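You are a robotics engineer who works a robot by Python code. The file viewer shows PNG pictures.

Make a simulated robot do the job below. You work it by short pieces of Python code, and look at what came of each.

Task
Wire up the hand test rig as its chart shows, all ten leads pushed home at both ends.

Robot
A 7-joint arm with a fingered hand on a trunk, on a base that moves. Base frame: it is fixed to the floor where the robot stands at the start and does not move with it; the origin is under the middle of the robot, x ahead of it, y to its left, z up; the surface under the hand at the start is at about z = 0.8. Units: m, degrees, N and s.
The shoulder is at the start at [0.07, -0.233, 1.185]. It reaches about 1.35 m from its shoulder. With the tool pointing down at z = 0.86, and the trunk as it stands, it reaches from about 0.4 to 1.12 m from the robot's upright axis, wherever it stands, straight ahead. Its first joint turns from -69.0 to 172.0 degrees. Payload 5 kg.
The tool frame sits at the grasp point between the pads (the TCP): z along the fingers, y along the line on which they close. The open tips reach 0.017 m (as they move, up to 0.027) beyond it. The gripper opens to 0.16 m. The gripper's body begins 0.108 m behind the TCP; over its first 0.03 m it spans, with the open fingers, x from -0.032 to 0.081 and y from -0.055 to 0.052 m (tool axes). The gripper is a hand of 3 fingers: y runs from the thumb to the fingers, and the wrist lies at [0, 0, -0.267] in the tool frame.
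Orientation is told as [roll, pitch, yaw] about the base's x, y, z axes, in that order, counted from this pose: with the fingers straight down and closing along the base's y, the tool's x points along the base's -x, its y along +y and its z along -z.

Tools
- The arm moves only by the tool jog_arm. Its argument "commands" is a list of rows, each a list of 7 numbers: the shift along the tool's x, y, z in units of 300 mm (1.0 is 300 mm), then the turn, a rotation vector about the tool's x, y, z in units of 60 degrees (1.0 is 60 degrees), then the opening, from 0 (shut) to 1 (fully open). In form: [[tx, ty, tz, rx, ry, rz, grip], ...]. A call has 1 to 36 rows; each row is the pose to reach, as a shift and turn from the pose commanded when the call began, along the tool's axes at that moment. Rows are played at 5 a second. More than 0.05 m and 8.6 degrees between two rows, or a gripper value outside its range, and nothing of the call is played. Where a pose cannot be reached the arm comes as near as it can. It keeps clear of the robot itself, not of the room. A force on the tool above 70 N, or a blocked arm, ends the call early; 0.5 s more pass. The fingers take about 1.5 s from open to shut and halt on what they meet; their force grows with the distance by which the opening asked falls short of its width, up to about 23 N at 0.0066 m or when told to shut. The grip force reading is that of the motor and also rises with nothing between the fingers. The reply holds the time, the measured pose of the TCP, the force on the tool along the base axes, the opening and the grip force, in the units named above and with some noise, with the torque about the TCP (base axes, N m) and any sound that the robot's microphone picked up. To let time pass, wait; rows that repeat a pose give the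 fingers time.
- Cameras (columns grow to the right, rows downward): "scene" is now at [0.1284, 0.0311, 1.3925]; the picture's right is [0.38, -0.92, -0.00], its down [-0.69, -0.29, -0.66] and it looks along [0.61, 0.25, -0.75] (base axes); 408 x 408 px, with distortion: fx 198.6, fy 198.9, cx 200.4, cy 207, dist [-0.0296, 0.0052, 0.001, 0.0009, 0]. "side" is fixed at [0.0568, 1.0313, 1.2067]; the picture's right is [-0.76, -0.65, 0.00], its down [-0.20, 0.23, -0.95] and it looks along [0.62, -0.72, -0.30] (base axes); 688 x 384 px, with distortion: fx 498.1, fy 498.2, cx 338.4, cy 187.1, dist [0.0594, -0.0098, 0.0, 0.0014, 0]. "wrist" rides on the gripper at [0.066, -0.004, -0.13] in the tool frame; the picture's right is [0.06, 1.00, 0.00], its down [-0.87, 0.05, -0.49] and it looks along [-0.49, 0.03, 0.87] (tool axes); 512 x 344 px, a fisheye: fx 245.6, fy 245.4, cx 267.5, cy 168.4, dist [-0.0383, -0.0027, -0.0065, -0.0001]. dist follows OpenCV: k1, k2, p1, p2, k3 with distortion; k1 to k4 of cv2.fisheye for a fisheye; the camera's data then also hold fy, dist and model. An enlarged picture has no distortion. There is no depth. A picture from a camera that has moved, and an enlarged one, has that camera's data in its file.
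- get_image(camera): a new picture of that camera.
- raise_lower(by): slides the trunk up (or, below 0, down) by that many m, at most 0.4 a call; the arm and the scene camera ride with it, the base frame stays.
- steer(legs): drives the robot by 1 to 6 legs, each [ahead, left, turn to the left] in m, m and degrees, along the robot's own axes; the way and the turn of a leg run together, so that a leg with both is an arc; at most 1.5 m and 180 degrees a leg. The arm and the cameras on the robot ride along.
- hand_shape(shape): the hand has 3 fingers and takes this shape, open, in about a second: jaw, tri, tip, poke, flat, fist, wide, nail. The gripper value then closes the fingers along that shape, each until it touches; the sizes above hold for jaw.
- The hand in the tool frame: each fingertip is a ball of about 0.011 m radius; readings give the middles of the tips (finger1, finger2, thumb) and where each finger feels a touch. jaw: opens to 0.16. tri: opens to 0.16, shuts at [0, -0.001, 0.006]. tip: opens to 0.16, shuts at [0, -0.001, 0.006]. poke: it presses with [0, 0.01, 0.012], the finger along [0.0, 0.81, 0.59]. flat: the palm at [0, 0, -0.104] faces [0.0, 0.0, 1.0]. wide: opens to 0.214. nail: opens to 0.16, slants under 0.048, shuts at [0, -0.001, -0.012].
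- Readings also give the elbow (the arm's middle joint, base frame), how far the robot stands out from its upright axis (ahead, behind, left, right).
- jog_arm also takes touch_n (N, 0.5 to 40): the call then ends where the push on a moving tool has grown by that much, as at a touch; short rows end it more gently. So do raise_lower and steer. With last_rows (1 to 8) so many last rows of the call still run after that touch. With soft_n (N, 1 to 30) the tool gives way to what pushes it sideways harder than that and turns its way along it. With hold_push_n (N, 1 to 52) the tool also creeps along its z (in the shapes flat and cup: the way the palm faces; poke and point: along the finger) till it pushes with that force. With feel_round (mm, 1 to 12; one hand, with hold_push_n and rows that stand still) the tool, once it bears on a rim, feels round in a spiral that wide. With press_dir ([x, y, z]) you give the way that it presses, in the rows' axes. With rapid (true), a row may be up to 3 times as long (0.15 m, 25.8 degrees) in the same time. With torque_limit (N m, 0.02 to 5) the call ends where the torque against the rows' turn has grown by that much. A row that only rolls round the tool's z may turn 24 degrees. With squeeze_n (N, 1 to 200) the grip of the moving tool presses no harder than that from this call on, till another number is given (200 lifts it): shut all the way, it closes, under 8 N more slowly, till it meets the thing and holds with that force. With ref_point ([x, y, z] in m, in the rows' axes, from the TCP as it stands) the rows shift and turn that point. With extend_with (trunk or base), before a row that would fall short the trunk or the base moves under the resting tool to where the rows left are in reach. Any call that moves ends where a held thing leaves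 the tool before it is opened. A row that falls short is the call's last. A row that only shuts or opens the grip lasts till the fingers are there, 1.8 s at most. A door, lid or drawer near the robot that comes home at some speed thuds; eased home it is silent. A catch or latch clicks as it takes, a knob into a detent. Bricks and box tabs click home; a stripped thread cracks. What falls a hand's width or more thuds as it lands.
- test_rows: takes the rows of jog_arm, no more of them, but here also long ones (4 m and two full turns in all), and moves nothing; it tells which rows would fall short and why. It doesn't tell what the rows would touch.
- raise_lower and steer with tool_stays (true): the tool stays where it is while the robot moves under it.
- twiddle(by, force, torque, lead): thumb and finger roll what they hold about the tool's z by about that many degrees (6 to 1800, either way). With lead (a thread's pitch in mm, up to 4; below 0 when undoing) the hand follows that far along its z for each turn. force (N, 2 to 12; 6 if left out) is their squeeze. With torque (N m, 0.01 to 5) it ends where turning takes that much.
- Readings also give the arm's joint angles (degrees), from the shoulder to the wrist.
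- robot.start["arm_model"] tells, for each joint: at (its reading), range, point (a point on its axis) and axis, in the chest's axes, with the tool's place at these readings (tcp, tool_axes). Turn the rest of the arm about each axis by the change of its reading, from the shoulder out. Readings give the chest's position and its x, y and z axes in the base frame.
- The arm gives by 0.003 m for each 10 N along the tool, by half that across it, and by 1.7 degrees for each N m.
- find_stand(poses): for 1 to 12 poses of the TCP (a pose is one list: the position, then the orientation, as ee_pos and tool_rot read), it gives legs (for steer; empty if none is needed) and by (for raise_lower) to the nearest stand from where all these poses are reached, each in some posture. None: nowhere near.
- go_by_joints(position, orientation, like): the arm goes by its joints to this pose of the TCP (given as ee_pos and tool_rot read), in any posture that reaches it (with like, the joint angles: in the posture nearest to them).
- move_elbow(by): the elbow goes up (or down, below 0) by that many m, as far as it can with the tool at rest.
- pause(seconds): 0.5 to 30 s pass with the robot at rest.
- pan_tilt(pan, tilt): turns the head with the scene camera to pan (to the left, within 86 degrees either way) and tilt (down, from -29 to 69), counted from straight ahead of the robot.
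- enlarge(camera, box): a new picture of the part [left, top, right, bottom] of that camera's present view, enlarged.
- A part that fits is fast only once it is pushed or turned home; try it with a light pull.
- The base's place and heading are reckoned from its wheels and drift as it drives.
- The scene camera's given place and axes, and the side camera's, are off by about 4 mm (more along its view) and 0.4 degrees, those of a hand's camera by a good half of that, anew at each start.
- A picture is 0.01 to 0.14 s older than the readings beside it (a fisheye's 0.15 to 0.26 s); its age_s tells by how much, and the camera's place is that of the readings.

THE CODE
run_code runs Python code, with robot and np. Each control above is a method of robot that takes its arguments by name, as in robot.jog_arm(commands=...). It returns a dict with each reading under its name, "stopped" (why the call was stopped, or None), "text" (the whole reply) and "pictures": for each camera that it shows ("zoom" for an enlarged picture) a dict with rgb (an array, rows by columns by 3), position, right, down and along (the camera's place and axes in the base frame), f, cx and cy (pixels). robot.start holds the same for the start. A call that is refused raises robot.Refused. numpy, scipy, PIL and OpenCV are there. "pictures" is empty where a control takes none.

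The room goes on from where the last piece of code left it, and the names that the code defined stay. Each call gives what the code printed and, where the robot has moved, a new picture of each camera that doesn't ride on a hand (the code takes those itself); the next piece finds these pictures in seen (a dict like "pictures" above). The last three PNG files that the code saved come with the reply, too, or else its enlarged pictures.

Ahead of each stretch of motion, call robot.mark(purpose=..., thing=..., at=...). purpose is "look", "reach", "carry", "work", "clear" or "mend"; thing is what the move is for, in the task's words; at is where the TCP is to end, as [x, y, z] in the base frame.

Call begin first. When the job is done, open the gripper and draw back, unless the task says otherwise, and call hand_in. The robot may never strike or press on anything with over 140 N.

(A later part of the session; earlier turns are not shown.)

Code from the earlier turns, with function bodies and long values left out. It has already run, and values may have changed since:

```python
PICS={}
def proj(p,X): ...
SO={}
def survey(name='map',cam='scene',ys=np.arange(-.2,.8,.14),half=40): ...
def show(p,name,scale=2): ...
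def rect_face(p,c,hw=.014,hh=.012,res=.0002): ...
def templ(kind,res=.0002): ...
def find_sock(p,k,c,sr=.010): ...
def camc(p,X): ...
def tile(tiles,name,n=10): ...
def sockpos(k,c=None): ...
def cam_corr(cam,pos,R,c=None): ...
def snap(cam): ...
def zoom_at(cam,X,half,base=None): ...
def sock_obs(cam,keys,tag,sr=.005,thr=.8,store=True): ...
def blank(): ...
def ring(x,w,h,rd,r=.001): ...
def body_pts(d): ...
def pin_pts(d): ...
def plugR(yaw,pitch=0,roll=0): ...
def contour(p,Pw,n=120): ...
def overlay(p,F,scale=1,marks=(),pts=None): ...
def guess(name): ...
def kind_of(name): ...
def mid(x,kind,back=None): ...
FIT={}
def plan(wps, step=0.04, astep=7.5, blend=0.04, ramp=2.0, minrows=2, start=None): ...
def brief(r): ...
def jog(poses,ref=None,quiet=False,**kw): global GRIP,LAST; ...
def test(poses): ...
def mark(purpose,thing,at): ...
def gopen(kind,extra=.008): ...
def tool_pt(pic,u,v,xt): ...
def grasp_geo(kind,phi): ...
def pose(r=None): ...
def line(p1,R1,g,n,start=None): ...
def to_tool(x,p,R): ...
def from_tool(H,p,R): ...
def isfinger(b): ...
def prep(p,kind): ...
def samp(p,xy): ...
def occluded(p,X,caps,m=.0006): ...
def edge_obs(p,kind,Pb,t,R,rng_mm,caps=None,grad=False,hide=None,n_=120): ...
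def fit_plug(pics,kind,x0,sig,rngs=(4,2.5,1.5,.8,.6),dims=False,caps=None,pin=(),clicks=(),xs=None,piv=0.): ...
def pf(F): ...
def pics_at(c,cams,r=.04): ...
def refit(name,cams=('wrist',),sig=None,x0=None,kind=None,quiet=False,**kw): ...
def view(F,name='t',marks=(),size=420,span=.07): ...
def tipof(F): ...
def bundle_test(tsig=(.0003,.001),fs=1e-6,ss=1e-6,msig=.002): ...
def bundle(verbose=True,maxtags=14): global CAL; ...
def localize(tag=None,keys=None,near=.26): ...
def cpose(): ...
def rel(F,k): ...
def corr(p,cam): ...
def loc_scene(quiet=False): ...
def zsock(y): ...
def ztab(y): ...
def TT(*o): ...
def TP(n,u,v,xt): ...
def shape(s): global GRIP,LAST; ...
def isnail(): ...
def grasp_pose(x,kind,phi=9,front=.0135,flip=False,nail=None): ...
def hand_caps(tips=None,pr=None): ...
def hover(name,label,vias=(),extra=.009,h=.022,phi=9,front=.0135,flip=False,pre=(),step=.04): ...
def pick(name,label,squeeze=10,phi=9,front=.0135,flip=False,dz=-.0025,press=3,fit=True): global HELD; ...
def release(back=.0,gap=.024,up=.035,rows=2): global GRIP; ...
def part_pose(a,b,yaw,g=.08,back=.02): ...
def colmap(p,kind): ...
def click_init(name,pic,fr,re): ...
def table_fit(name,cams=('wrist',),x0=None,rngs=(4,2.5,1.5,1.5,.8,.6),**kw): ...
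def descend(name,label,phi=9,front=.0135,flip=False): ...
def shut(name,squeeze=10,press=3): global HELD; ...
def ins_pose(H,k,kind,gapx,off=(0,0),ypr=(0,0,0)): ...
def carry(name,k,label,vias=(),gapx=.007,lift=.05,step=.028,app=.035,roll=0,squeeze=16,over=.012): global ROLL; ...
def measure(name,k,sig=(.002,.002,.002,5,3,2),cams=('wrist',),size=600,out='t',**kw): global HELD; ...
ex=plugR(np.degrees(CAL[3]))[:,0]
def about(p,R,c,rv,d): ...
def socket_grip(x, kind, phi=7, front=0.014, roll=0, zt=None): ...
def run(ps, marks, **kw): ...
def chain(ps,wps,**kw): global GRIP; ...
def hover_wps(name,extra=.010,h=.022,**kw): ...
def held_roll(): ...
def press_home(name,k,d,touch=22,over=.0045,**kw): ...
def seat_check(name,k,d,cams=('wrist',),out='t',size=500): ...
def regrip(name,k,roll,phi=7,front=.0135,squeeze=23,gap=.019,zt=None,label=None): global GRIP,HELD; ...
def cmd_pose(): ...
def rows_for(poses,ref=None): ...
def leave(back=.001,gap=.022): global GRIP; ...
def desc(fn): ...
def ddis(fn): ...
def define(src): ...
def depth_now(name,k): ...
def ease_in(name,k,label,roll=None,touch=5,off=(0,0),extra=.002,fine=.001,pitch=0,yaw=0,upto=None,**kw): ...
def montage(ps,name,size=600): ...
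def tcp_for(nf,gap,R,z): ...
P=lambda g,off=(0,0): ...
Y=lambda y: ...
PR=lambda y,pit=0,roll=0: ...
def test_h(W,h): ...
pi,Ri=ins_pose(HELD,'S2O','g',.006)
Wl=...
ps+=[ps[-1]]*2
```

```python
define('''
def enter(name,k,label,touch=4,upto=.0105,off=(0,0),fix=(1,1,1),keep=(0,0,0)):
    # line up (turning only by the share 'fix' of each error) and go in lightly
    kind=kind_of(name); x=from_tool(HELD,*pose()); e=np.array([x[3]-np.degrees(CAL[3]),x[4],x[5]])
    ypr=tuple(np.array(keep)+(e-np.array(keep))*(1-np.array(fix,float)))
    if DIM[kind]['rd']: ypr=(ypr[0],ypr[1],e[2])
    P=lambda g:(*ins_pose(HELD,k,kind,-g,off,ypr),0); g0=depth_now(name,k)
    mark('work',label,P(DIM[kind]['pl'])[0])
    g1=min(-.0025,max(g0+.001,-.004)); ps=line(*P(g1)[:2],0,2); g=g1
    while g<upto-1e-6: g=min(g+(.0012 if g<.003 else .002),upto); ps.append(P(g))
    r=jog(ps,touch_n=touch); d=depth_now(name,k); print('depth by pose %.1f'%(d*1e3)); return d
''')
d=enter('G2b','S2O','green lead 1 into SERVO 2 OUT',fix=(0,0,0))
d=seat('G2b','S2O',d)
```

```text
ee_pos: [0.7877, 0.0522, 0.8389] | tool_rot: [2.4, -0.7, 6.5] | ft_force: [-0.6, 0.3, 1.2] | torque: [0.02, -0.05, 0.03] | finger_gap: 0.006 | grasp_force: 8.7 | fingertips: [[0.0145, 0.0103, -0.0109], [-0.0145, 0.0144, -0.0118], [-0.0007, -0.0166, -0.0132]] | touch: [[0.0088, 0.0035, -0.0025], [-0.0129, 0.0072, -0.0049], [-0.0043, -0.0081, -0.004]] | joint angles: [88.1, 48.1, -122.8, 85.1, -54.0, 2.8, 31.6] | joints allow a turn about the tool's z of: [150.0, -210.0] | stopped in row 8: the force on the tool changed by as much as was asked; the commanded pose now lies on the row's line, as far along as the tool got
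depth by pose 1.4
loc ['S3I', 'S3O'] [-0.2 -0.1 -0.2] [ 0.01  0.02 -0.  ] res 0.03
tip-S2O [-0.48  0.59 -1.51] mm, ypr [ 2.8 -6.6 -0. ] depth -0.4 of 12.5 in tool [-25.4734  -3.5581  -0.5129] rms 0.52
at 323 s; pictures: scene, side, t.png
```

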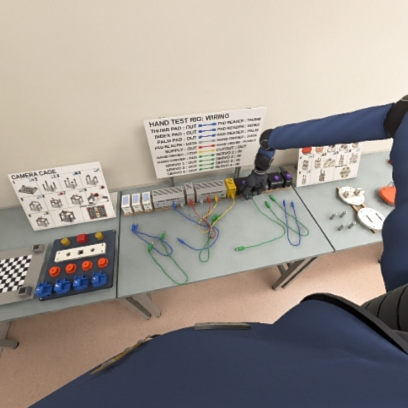

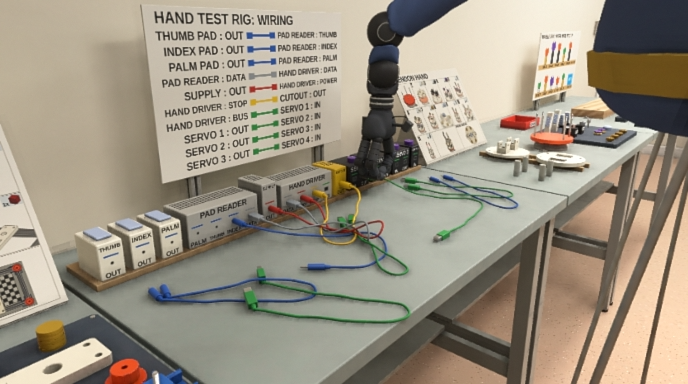

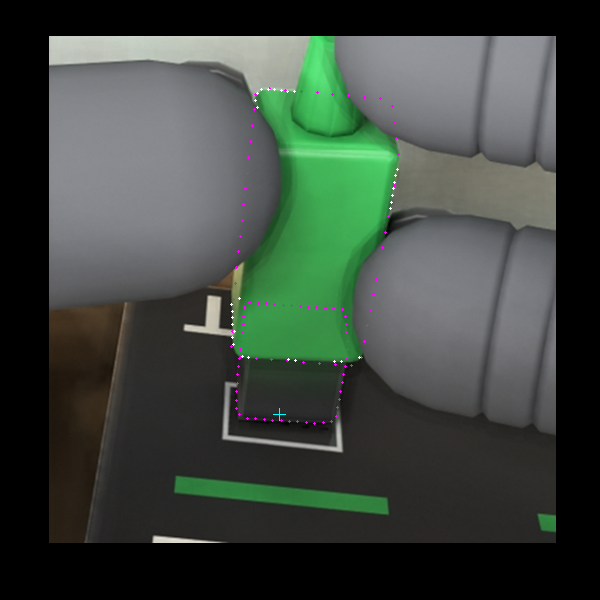

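```python
pw=zoom_at('wrist',SO['S2O']-ex*.004,22); pw['rgb']=np.clip((np.asarray(pw['rgb'])/255.)**.55*255,0,255); show(pw,'a',1000/np.shape(pw['rgb'])[1])
p,R=pose()
F=refit('G2b',('wrist',),x0=FIT['G2b']['x'],sig=(.003,.003,.003,5,5,5),rngs=(2,1.5,1.5,1,.8,.6)); print(rel(F,'S2O'),to_tool(F['x'],p,R)[0]*1e3); view(F,'t',size=600)
print(SO['S2O'],pw['position'],(proj(pw,SO['S2O'])+.5)*1000/512-.5)
```

```text
G2b x [0.815  0.0513 0.8364] ypr [ 2.5 -4.4 -2.7] sd [0.68 0.09 0.71 0.42 1.85 1.22] n [(0, 0, 29)] rms 0.28 dims [29.4 14.8 12.1] pl 12.5
tip-S2O [ 1.08  0.59 -3.05] mm, ypr [ 2.3 -4.4 -2.7] [-26.9583  -3.6943   1.527 ]
[0.8264 0.0512 0.8385] [0.721  0.0342 0.9656] [[486.5111 567.4245]]
at 323 s; pictures: a.png, t.png
```

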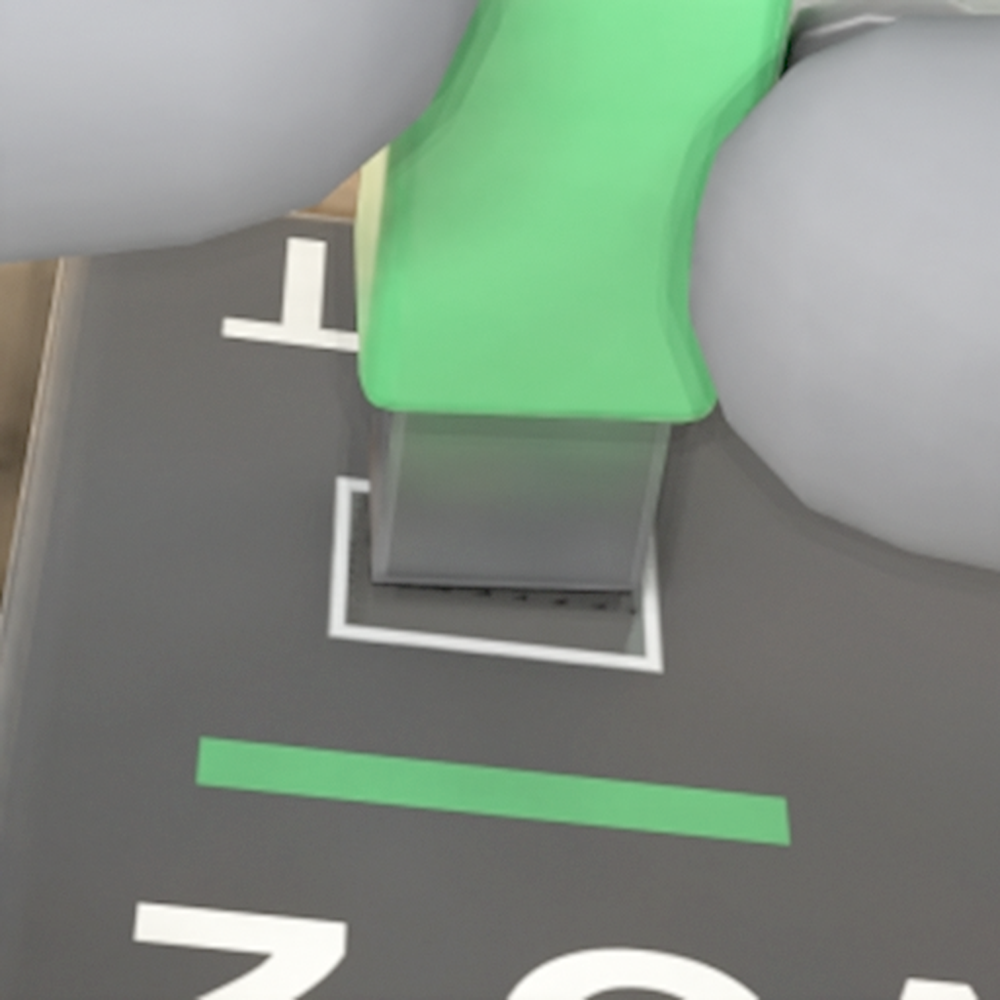

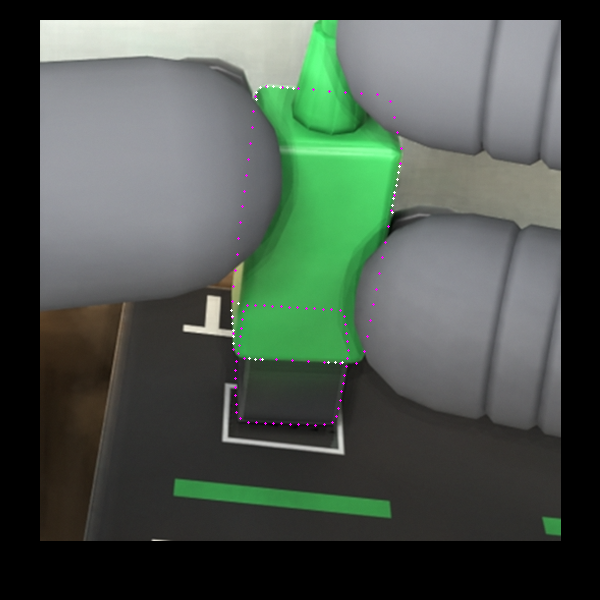

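```python
define('''
def on_face(P,u,v,k):
    o,d=ray(P,u,v); t=((SO[k]-o)@ex)/(d@ex); return o+d*t
''')
s=PICS['a']['scale']; C=[on_face(PICS['a'],(u+.5)/s-.5,(v+.5)/s-.5,'S2O')-SO['S2O'] for u,v in ((337,478),(329,637),(662,672),(351,493),(346,624),(646,657),(372,581),(637,592))]
print(np.array(C)*1e3)
x0=F['x'].copy(); x0[0]=SO['S2O'][0]-.0125
F=refit('G2b',('wrist',),x0=x0,sig=(.0002,.003,.003,5,5,5),rngs=(2,1.5,1.5,1,.8,.6)); print(rel(F,'S2O'),to_tool(F['x'],p,R)[0]*1e3); blank()
```

```text
[[ 0.0321 -6.7365 -5.0267]
 [ 0.0321 -6.7448  5.6169]
 [-0.036   7.5714  5.5938]
 [ 0.0289 -6.0795 -4.0838]
 [ 0.0288 -6.0486  4.6802]
 [-0.0329  6.9116  4.7444]
 [ 0.0238 -5.0032  1.72  ]
 [-0.0318  6.6835  0.5432]]
G2b x [0.8139 0.0517 0.8374] ypr [ 4.2 -6.6 -0.1] sd [0.19 0.13 0.24 0.32 0.71 0.76] n [(0, 0, 32)] rms 0.23 dims [29.4 14.8 12.1] pl 12.5
tip-S2O [-0.07  1.42 -2.48] mm, ypr [ 4.  -6.6 -0.1] [-25.9491  -3.0665   0.4916]
at 323 s; pictures: z.png
```

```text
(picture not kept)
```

```python
define('''
def frame_fit(k,P=None,size=(.0143,.01063),bw=.00075,show_=False):
    # place of a servo socket's white frame relative to the model, in the wrist picture (dx,dy,dz)
    if P is None: P=zoom_at('wrist',SO[k],22)
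    im=np.asarray(P['rgb']).astype(float); g=im.min(2); ey=np.array([-ex[1],ex[0],0]); ez=np.array([0,0,1.])
    from scipy.ndimage import map_coordinates
    hw,hh=size[0]/2-bw/2,size[1]/2-bw/2; obs=[]
    sides=[((t*hw,hh),(0,1)) for t in np.linspace(-.85,.85,14)]+[((t*hw,-hh),(0,-1)) for t in np.linspace(-.85,.85,14)]+[((s*hw,t*hh),(s,0)) for s in(-1,1) for t in np.linspace(-.8,.8,10)]
    ts=np.linspace(-.0016,.0016,65)
    for (a,b),(na,nb) in sides:
        X=SO[k]+(a+na*ts)[:,None]*ey+(b+nb*ts)[:,None]*ez; uv=proj(P,X); v=map_coordinates(g,[uv[:,1],uv[:,0]],order=1)
        i=v.argmax(); lo=max(v[:max(i-8,1)].min(),v[min(i+8,63):].min())
        if i<10 or i>54 or v[i]<lo*1.6+25: continue
        w=np.clip(v-(v[i]+lo)/2,0,None); 
        if not 8<(w>0).sum()<24: continue
        obs.append(((a,b),(na,nb),(w@ts)/w.sum()))
    A=np.array([[n[0],n[1],a*n[0]+b*n[1]] for (a,b),n,_ in obs]); y=np.array([o[2] for o in obs]); w=np.ones(len(y))
    for _ in range(4):
        c=np.linalg.lstsq(np.r_[A*w[:,None],[[0,0,.002]]],np.r_[y*w,0],rcond=None)[0]; r=y-A@c; w=1/np.sqrt(1+(r/.00008)**2)
    print('frame',k,'n',len(y),'dy,dz %.2f %.2f mm, scale %.4f, rms %.3f'%(c[0]*1e3,c[1]*1e3,c[2],np.median(abs(r))*1e3)); return c
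''')
HELD=to_tool(F['x'],*pose())
P=lambda g:(*ins_pose(HELD,'S2O','g',-g,(.0004,0),(.5,-1.5,0)),0)
p,R=pose(); mark('mend','green lead 1 into SERVO 2 OUT',P(0)[0])
ps=[(p-ex*.0015,R,0)]; ps+=line(*P(-.002)[:2],0,2,start=ps[-1][:2]); ps+=[ps[-1]]*2
r=jog(ps)
F=measure('G2b','S2O',sig=(.0015,.0015,.0015,4,4,4),cams=('wrist',)); c=frame_fit('S2O')
```

```text
ee_pos: [0.7862, 0.0546, 0.8375] | tool_rot: [2.3, -5.7, 3.1] | ft_force: [0.3, 1.1, -0.2] | mean force: [0.23, -0.25, 0.08] | torque: [0.01, 0.0, -0.03] | finger_gap: 0.006 | grasp_force: 9.2 | fingertips: [[0.0145, 0.0104, -0.0122], [-0.0145, 0.0144, -0.0118], [-0.0007, -0.0166, -0.0132]] | touch: [[0.0089, 0.0032, -0.0027], [-0.0125, 0.0071, -0.004], [-0.0049, -0.0073, -0.0045]] | joint angles: [87.4, 51.0, -121.6, 89.5, -50.4, -3.3, 35.3] | joints allow a turn about the tool's z of: [140.0, -210.0]
loc ['S3I', 'S3O'] [-0.3  0.  -0.6] [0.03 0.04 0.  ] res 0.04
G2b x [0.8128 0.052  0.8367] ypr [-0.5 -1.5 -5.4] sd [0.39 0.06 0.43 0.2  0.51 0.74] n [(0, 0, 27), (0, 1, 29)] rms 0.12 dims [29.4 14.8 12.1] pl 12.5
tip-S2O [-1.04  0.68 -2.13] mm, ypr [-0.8 -1.5 -5.4] in tool [-26.5123  -3.6436   2.1603]
frame S2O n 31 dy,dz 0.06 0.11 mm, scale 0.0036, rms 0.006
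at 325 s; pictures: scene, side, t.png
```

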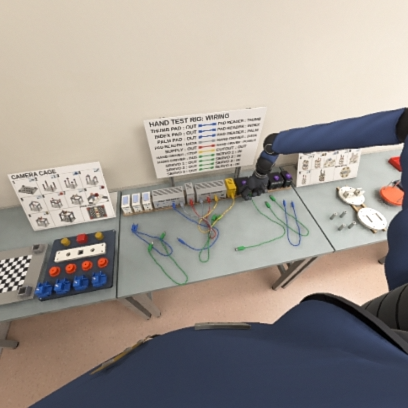

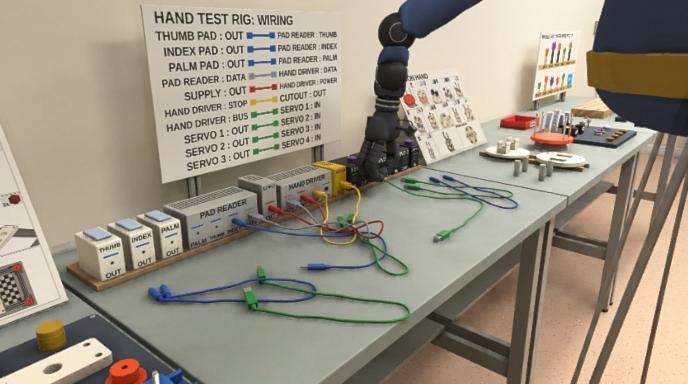

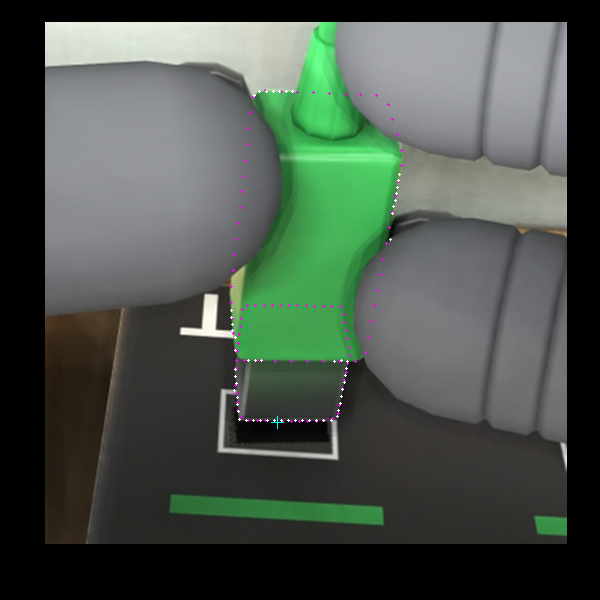

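```python
p,R=pose(); x=F['x'].copy(); dvec=(x[:3]-snap('wrist')['position']); dvec/=np.linalg.norm(dvec); x[:3]-=dvec*.0011
HELD=to_tool(x,p,R); print(rel({'x':x,'kind':'g'},'S2O'))
P=lambda g:(*ins_pose(HELD,'S2O','g',-g,(0,.0001),(-.3,-1.5,-1)),0)
ps=line(*P(-.0015)[:2],0,2); ps+=[ps[-1]]*2
r=jog(ps)
H0=HELD; print(rel({'x':from_tool(HELD,*pose()),'kind':'g'},'S2O'))
F=measure('G2b','S2O',sig=(.0015,.0015,.0015,4,4,4),cams=('wrist',)); c=frame_fit('S2O')
print(rel({'x':from_tool(H0,*pose()),'kind':'g'},'S2O'))
pw=zoom_at('wrist',SO['S2O']-ex*.004,22); pw['rgb']=np.clip((np.asarray(pw['rgb'])/255.)**.55*255,0,255); show(pw,'a',800/np.shape(pw['rgb'])[1])
```

```text
tip-S2O [-1.76  0.61 -1.3 ] mm, ypr [-0.8 -1.5 -5.4]
  ee_pos: [0.7867, 0.0538, 0.8393] | tool_rot: [6.6, -5.9, 2.6] | ft_force: [0.7, 0.4, 0.0] | mean force: [0.21, -0.04, -0.04] | torque: [-0.05, -0.03, -0.04] | finger_gap: 0.0059 | grasp_force: 9.4 | fingertips: [[0.0145, 0.0104, -0.0122], [-0.0145, 0.0144, -0.0118], [-0.0007, -0.0166, -0.0132]] | touch: [[0.009, 0.0036, -0.0016], [-0.0108, 0.0074, -0.004], [-0.0052, -0.0075, -0.0049]] | joint angles: [86.7, 52.8, -120.5, 88.7, -48.2, 0.5, 33.2] | joints allow a turn about the tool's z of: [150.0, -210.0]
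tip-S2O [-1.18 -1.47  0.64] mm, ypr [-0.7 -1.5 -1. ]
loc ['S3I', 'S3O'] [-0.2 -0.3 -0.3] [-0.01  0.02  0.01] res 0.08
G2b x [0.8134 0.0497 0.8378] ypr [-0.4 -1.8 -0.9] sd [0.38 0.08 0.43 0.2  0.52 0.78] n [(0, 0, 29), (0, 1, 28)] rms 0.16 dims [29.4 14.8 12.1] pl 12.5
tip-S2O [-0.5  -1.59 -1.03] mm, ypr [-0.6 -1.8 -0.9] in tool [-26.6657  -3.6806   2.5968]
frame S2O n 32 dy,dz 0.14 0.22 mm, scale 0.0006, rms 0.015
tip-S2O [-1.42 -1.76  0.27] mm, ypr [-0.7 -1.6 -1. ]
at 326 s; pictures: scene, side, t.png, a.png
```

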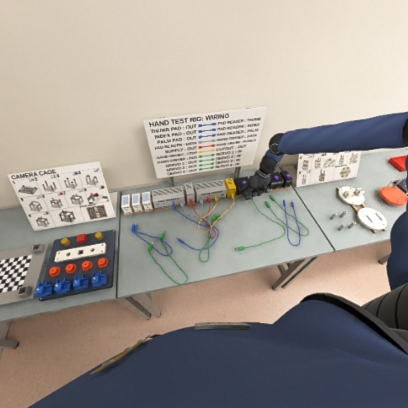

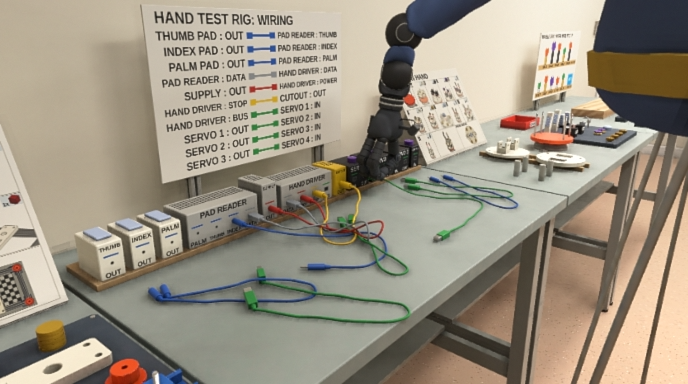

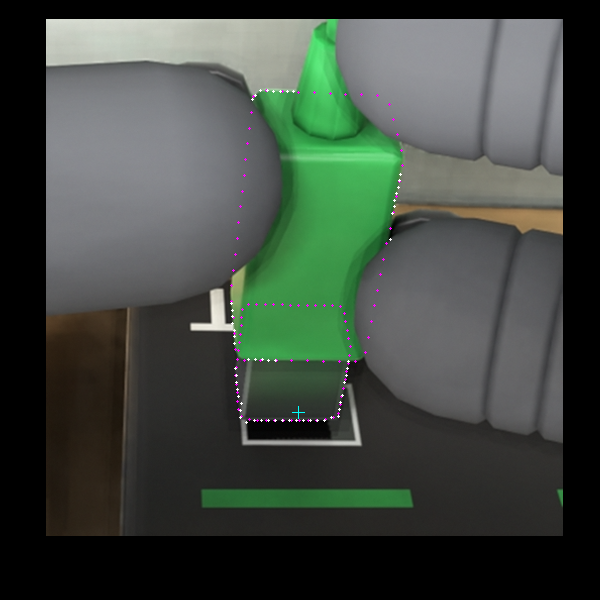

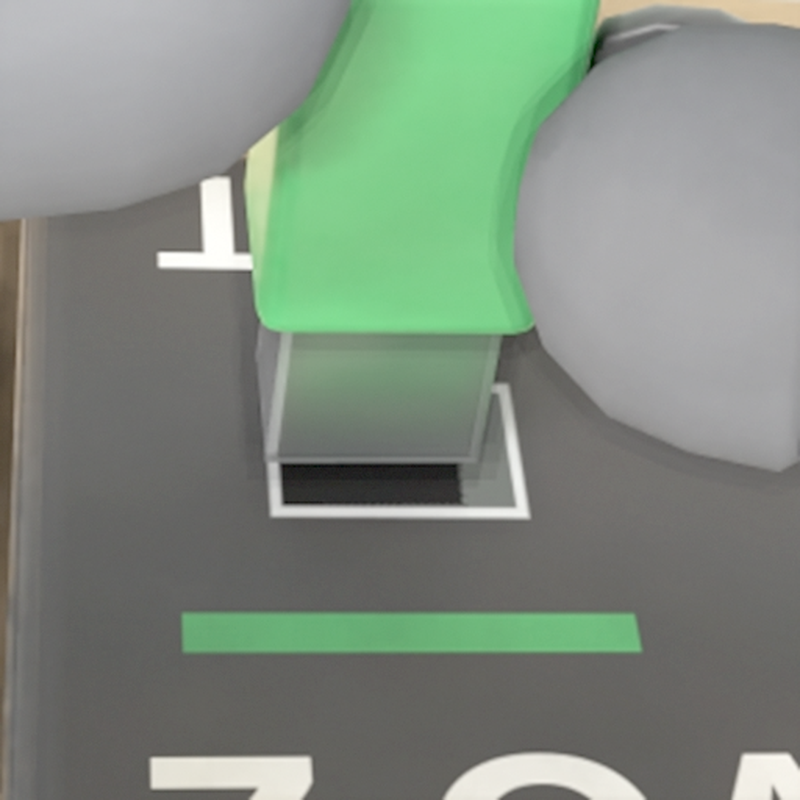

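```python
define('''
def tip_err(name,k):
    x=from_tool(HELD,*pose()); t=x[:3]+plugR(*x[3:])[:,0]*DIM[kind_of(name)]['pl']-SO[k]
    return plugR(np.degrees(CAL[3])).T@t
def trim(name,k,off=(0,0),tol=.0004,adv=0.,n=3):
    for i in range(n):
        localize(near=.3); e=tip_err(name,k)-[0,*off]; print(' tip',np.round(e*1e3,2))
        if max(abs(e[1:]))<tol: break
        p,R=pose(); q=p+[min(adv,max(0,-e[0]-.001)),-e[1],-e[2]]; jog([(q,R,0)]*3,quiet=True)
    else: localize(near=.3); print(' tip',np.round((tip_err(name,k)-[0,*off])*1e3,2))
''')
x=from_tool(H0,*pose()); x[:3]=(x[:3]*.65+F['x'][:3]*.35); x[1]=F['x'][1]; HELD=to_tool(x,*pose())
trim('G2b','S2O',off=(.00014,.0002))
pw=zoom_at('wrist',SO['S2O']-ex*.004,22); pw['rgb']=np.clip((np.asarray(pw['rgb'])/255.)**.55*255,0,255); show(pw,'a',800/np.shape(pw['rgb'])[1])
```

```text
loc ['S3I', 'S3O'] [-0.2 -0.3 -0.3] [-0.01  0.02  0.01] res 0.08
 tip [-1.1  -1.74 -0.37]
loc ['S3I', 'S3O'] [-0.2  0.  -0.5] [0.   0.03 0.03] res 0.09
 tip [-1.18 -0.42 -0.47]
loc ['S3I', 'S3O'] [-0.   0.1 -0.1] [-0.01  0.01  0.02] res 0.05
 tip [-0.81  0.11  0.58]
loc ['S3I', 'S3O'] [-0.   0.2 -0.4] [0.02 0.02 0.03] res 0.05
 tip [-0.85  0.31  0.3 ]
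at 328 s; pictures: scene, side, a.png
```

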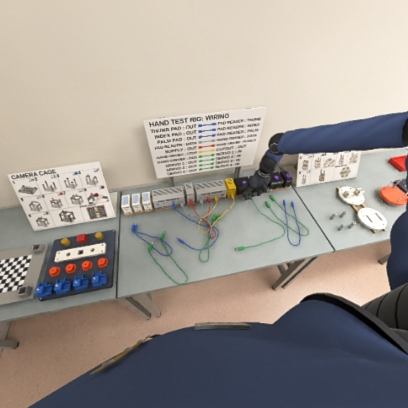

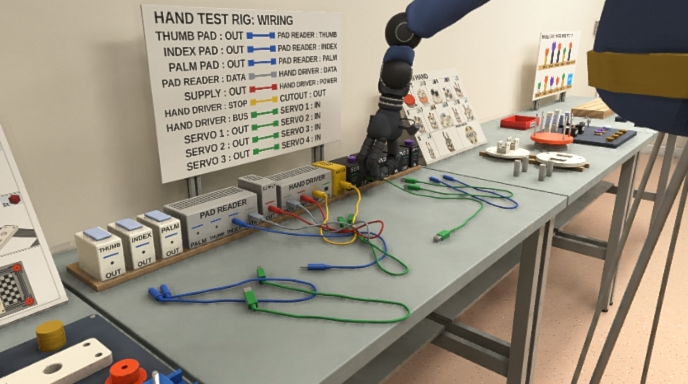

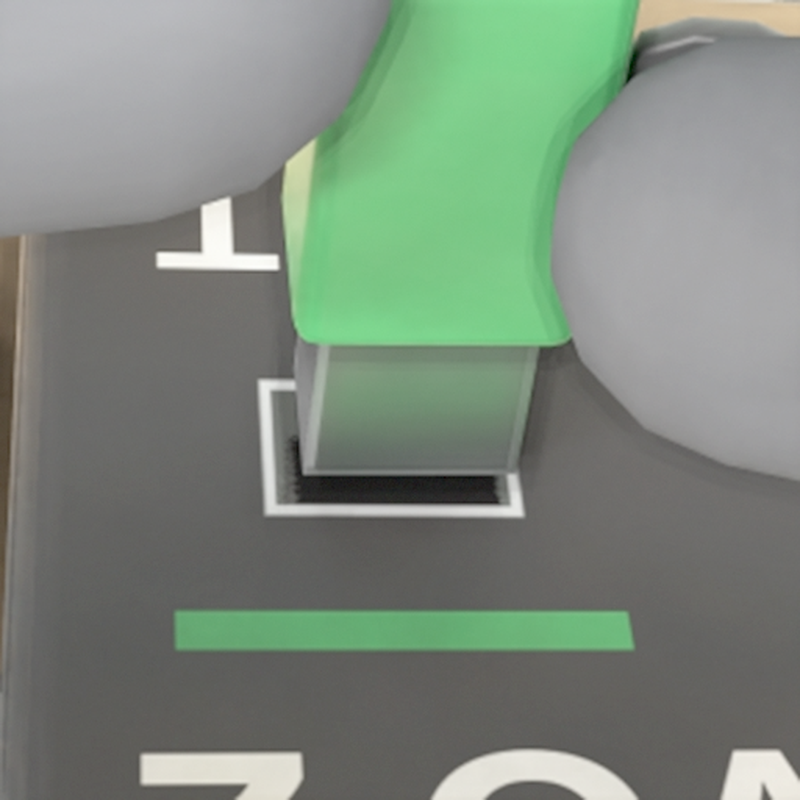

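```python
p,R=pose(); o=np.array([0,-.0004,0])
ps=[(p+o+ex*s,R,0) for s in (.0005,.0015,.0025,.0035,.005,.0065,.008,.0095,.011)]
mark('work','green lead 1 into SERVO 2 OUT',p+ex*.0135)
r=jog(ps,touch_n=3.5); d=depth_now('G2b','S2O'); print(d)
d=seat('G2b','S2O',d)
pw=zoom_at('wrist',SO['S2O']-ex*.004,22); pw['rgb']=np.clip((np.asarray(pw['rgb'])/255.)**.55*255,0,255); show(pw,'a',800/np.shape(pw['rgb'])[1])
```

```text
ee_pos: [0.7926, 0.0537, 0.8392] | tool_rot: [6.6, -6.0, 2.6] | ft_force: [1.4, -1.3, -0.5] | torque: [0.01, -0.01, -0.07] | finger_gap: 0.0059 | grasp_force: 9.1 | fingertips: [[0.016, 0.0097, -0.0109], [-0.0145, 0.0144, -0.0118], [-0.0007, -0.0166, -0.0132]] | touch: [[0.0101, 0.0035, -0.0017], [-0.0115, 0.0068, -0.004], [-0.0046, -0.0084, -0.0039]] | joint angles: [86.4, 52.3, -120.1, 88.0, -48.4, 0.7, 33.2] | joints allow a turn about the tool's z of: [150.0, -210.0] | stopped in row 8: the force on the tool changed by as much as was asked; the commanded pose now lies on the row's line, as far along as the tool got
0.005373077270744711
loc ['S3I'] [-0.2 -0.1 -0.1] [ 0.    0.01 -0.01] res 0.01
tip-S2O [ 4.21  0.48 -0.11] mm, ypr [-0.6 -0.5 -1.3] depth 4.2 of 12.5 in tool [-25.1802  -3.6405   1.9983] rms 0.12
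at 330 s; pictures: scene, side, t.png, a.png
```

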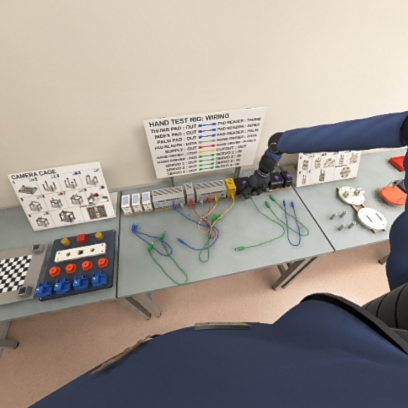

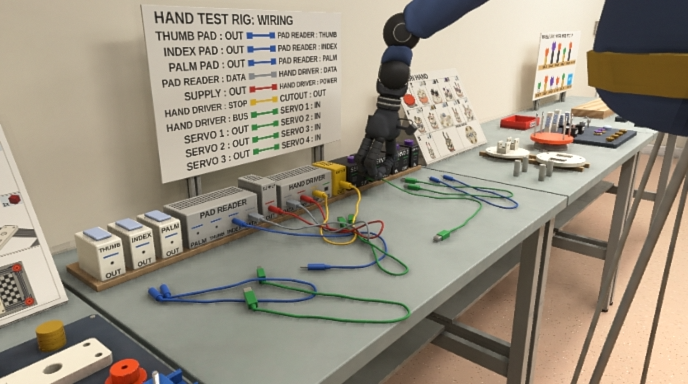

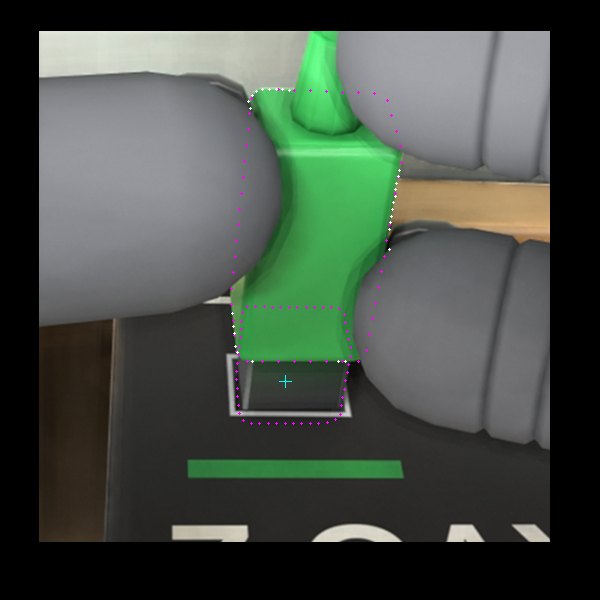

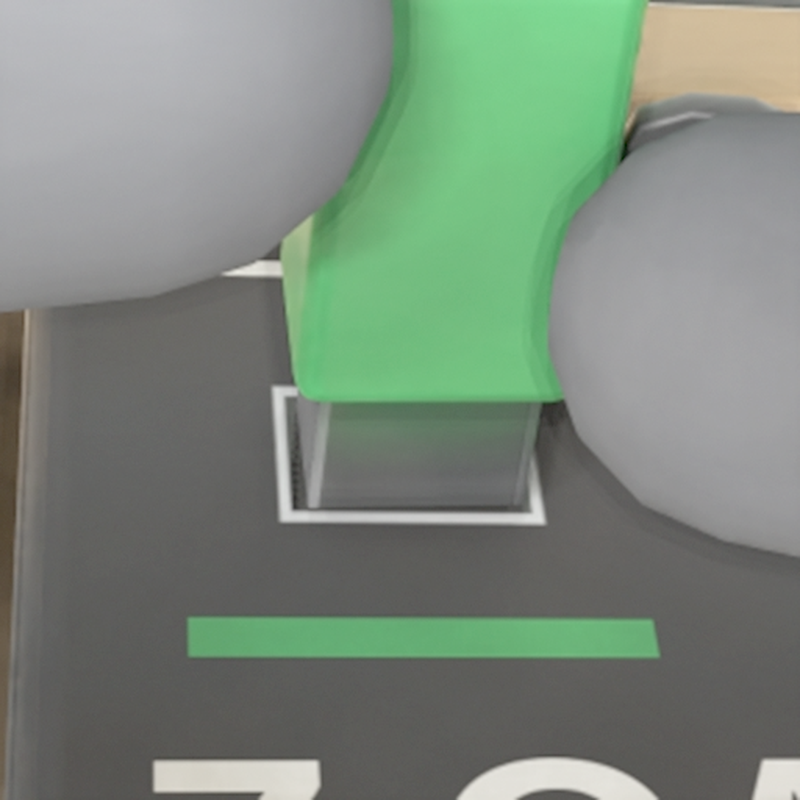

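```python
ok=press('G2b','S2O',d,dz=-.0004,over=.006); print(ok)
d=seat('G2b','S2O',.0115 if ok else .008)
```

```text
ee_pos: [0.8009, 0.0541, 0.8392] | tool_rot: [6.5, -5.9, 2.6] | ft_force: [-11.2, -2.2, 2.5] | torque: [0.02, -0.13, -0.08] | finger_gap: 0.0035 | grasp_force: 22.7 | fingertips: [[0.016, 0.0097, -0.0109], [-0.0152, 0.0139, -0.0114], [0.0003, -0.0158, -0.0133]] | touch: [[0.0092, 0.0034, -0.0011], [-0.011, 0.0076, -0.0023], [-0.0048, -0.0073, -0.0029]] | joint angles: [86.1, 51.4, -119.7, 86.2, -48.8, 1.5, 32.8] | joints allow a turn about the tool's z of: [150.0, -210.0] | heard: snap
True
loc ['S3I'] [-0.2  0.5 -0.7] [0.05 0.03 0.01] res 0.02
tip-S2O [12.84  0.53 -0.04] mm, ypr [ 0.2 -0.2 -0.5] depth 12.8 of 12.5 in tool [-24.9806  -3.5057   2.2792] rms 0.15
at 332 s; pictures: scene, side, t.png
```

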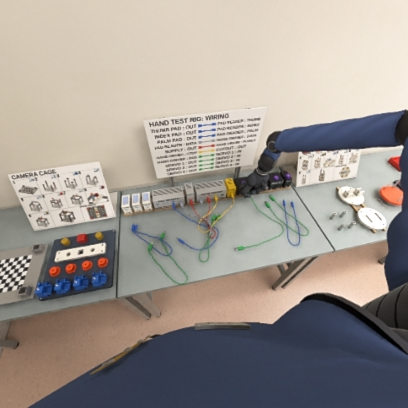

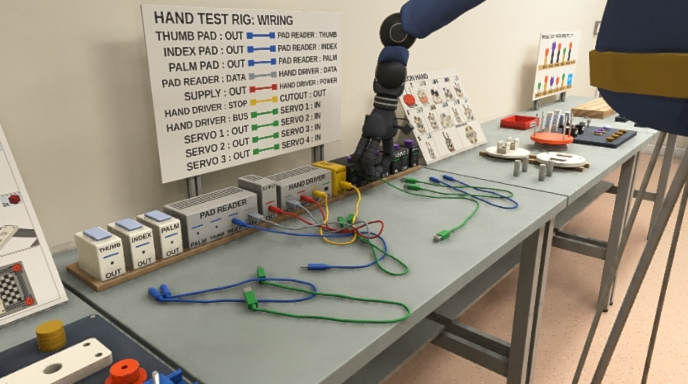

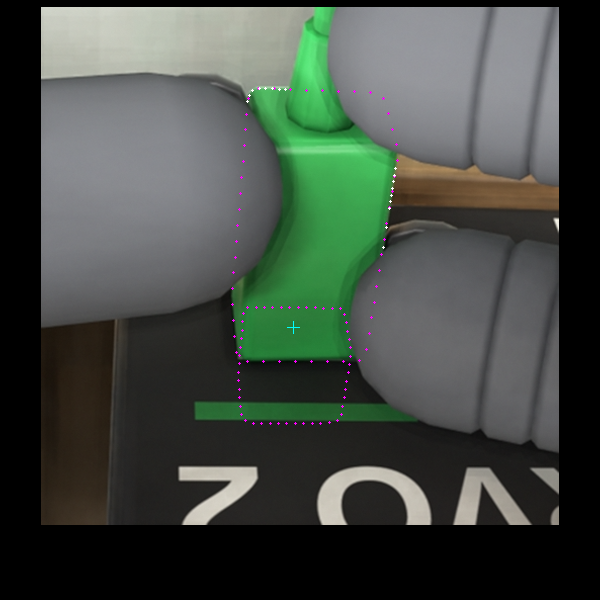

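```python
loc_scene()
a=zoom_at('side',np.array([.72,.68,.805]),34); show(a,'k',1000/np.shape(a['rgb'])[1])
b=zoom_at('scene',np.array([.72,.68,.805]),11); show(b,'k2',900/np.shape(b['rgb'])[1])
survey(ys=np.arange(-.15,.8,.14),half=32)
```

```text
scene loc 6 [-0.  -0.   0.1] [-0.01 -0.01 -0.01] res 0.15
at 332 s; pictures: k.png, k2.png, map.png
```

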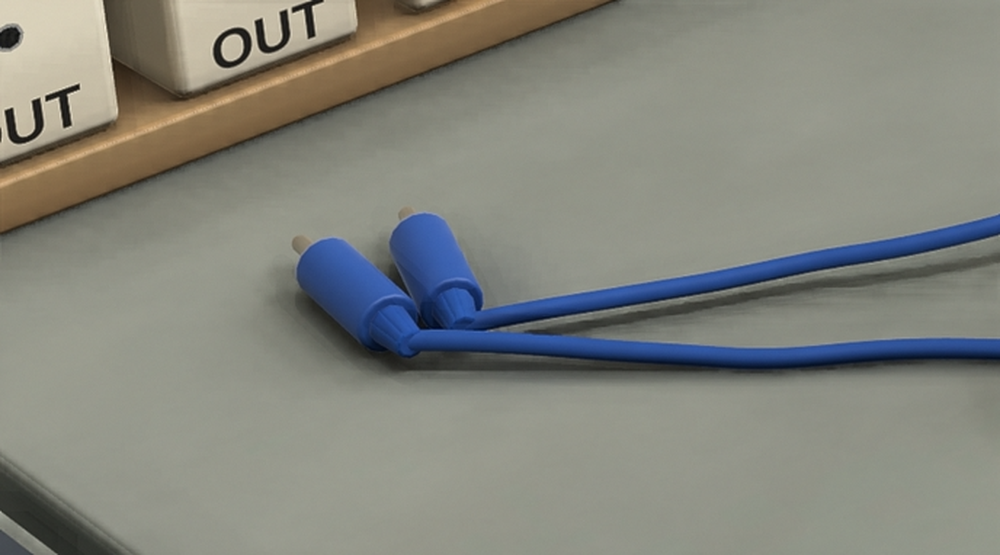

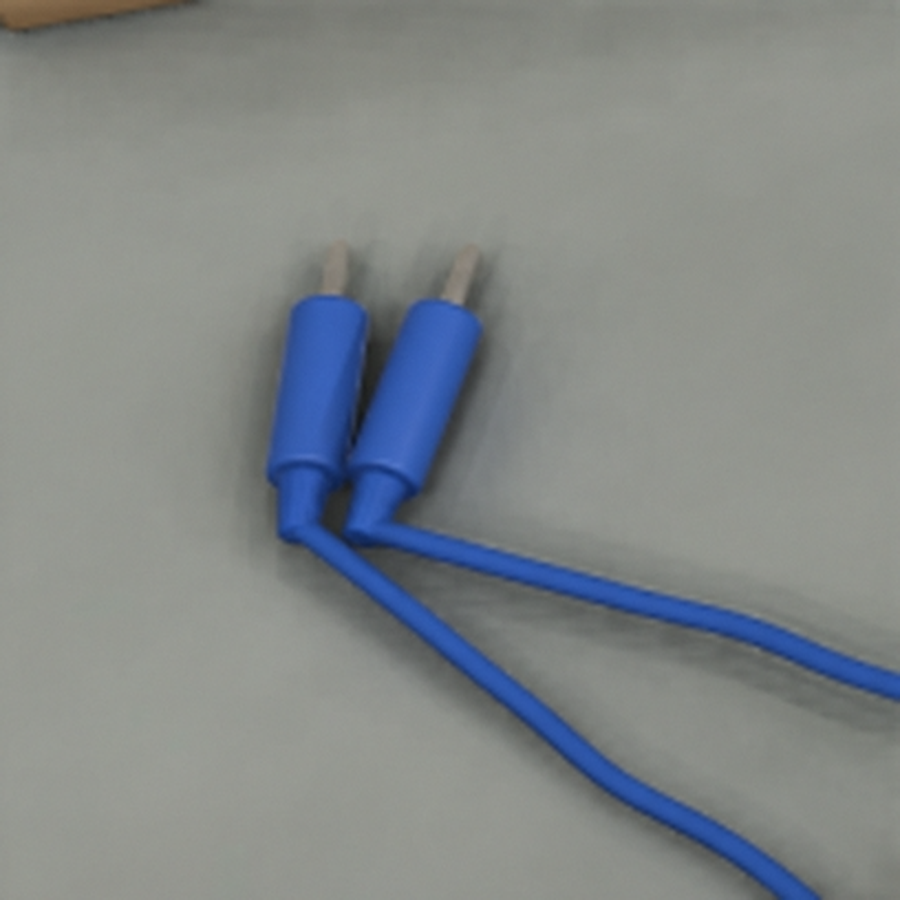

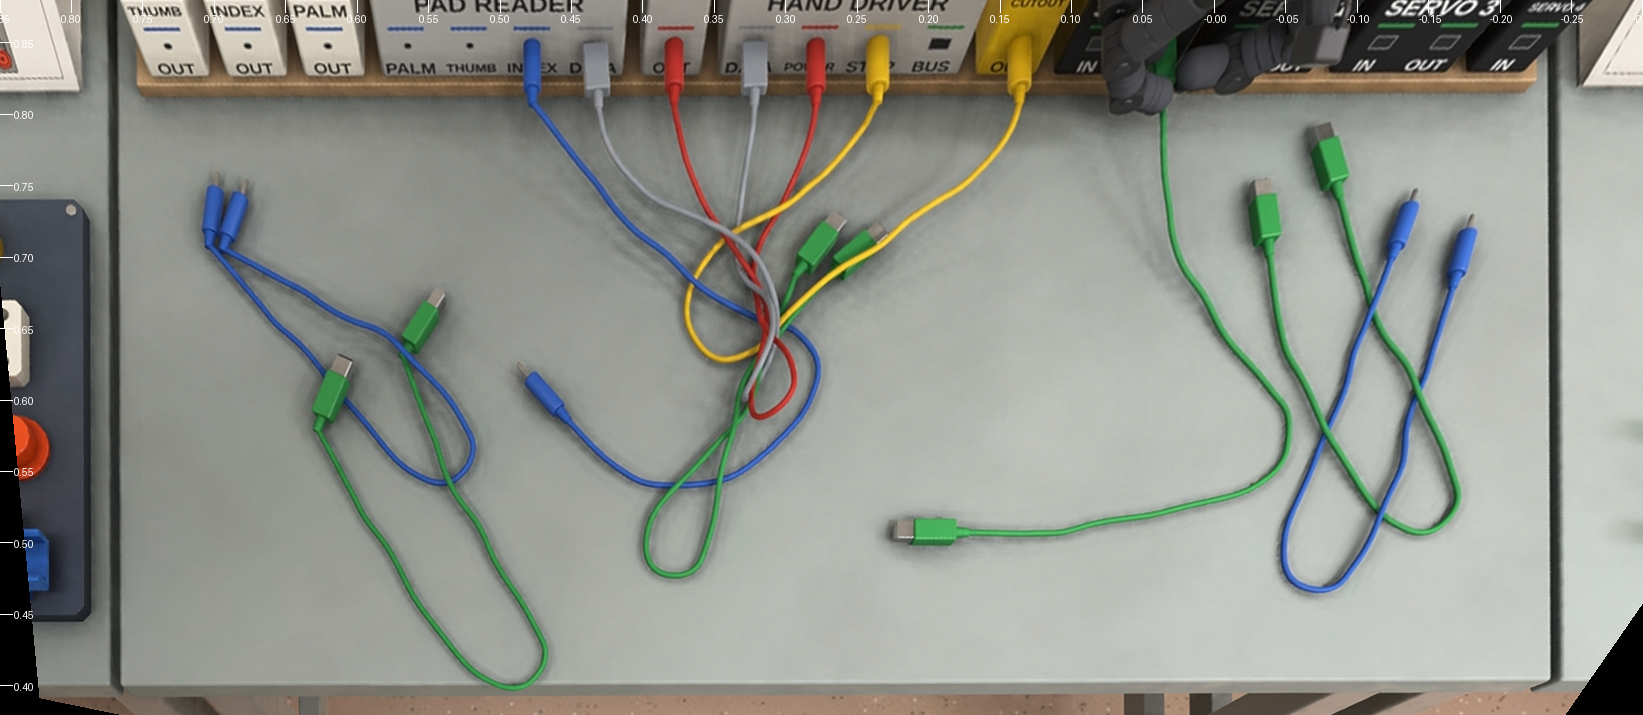

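```python
print(click_init('B1a','k2',(332,302),(303,465))); Fa=table_fit('B1a',cams=('scene','side'))
print(click_init('B1b','k2',(449,310),(385,468))); Fb=table_fit('B1b',cams=('scene','side')); view(Fb,'t',size=500)
ta=mid(Fa['x'],'b',-.0134); tb=mid(Fb['x'],'b',-.0134); print(ta,tb,np.linalg.norm(ta-tb), np.linalg.norm(Fa['x'][:3]-Fb['x'][:3]))
```

```text
[ 0.7505  0.6993  0.8055 -8.3     0.      0.    ]
B1a x [0.7497 0.7004 0.8053] ypr [-6.4  0.   0. ] sd [0.14 0.1  0.09 0.32 0.1  0.2 ] n [(0, 0, 66), (1, 0, 82)] rms 0.23 dims [30.8 12.  12. ] pl 13.4
[  0.7455   0.6811   0.8055 -19.9231   0.       0.    ]
B1b x [0.745  0.6828 0.8054] ypr [-19.9  -0.   -0. ] sd [0.16 0.1  0.12 0.36 0.1  0.2 ] n [(0, 0, 37), (1, 0, 74)] rms 0.33 dims [30.8 12.  12. ] pl 13.4
[0.763  0.6989 0.8053] [0.7576 0.6782 0.8054] 0.021382928036944266 0.01825264368211536
at 332 s; pictures: t.png
```

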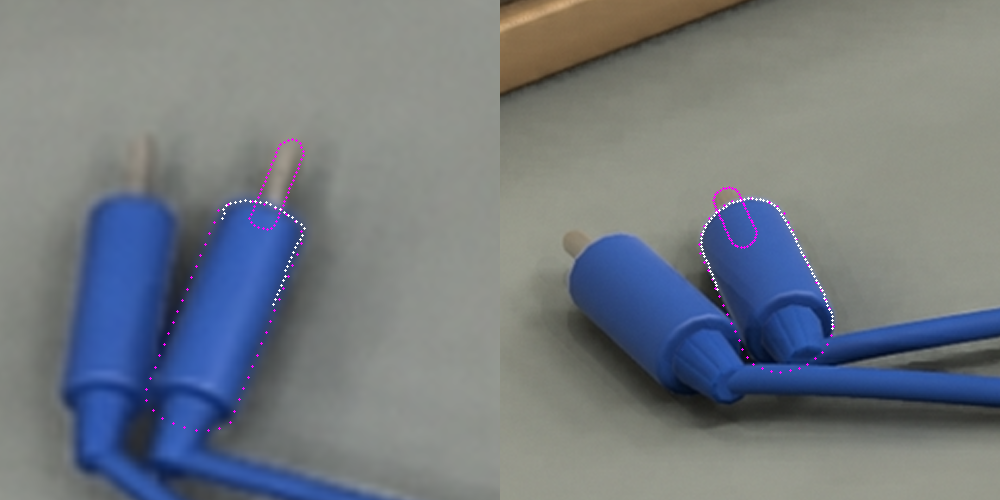

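```python
FIT['G1a']={'x':np.array([.617,.611,.807,-25,0,0])}; color_init('G1a','scene',np.array([.602,.617,.807]),r=.04)
F=refit('G1a',('scene','side'),x0=FIT['G1a']['x']+[0,0,.003,0,5,0],sig=(.005,.005,.004,8,10,12),rngs=(4,2.5,1.5,1.5,.8,.6),pin=(1,)); view(F,'t',size=600)
FIT['G1b']={'x':np.array([.665,.548,.805,-33,0,0])}; color_init('G1b','scene',np.array([.652,.555,.805]),r=.04)
F2=refit('G1b',('scene','side'),x0=FIT['G1b']['x'],sig=(.005,.005,.004,8,10,12),rngs=(4,2.5,1.5,1.5,.8,.6)); view(F2,'u',size=600)
```

```text
G1a x [0.6162 0.6124 0.8102] ypr [-26.9   8.9  -6.2] sd [0.1  0.08 0.12 0.26 0.44 0.78] n [(0, 0, 104), (1, 0, 94), (1, 1, 25)] rms 0.35 dims [29.4 14.8 12.1] pl 12.5
G1b x [0.6636 0.5478 0.8085] ypr [-35.9   7.2  11.1] sd [0.19 0.12 0.23 0.46 0.64 0.89] n [(0, 0, 117), (1, 0, 43)] rms 0.44 dims [29.4 14.8 12.1] pl 12.5
at 332 s; pictures: t.png, u.png
```

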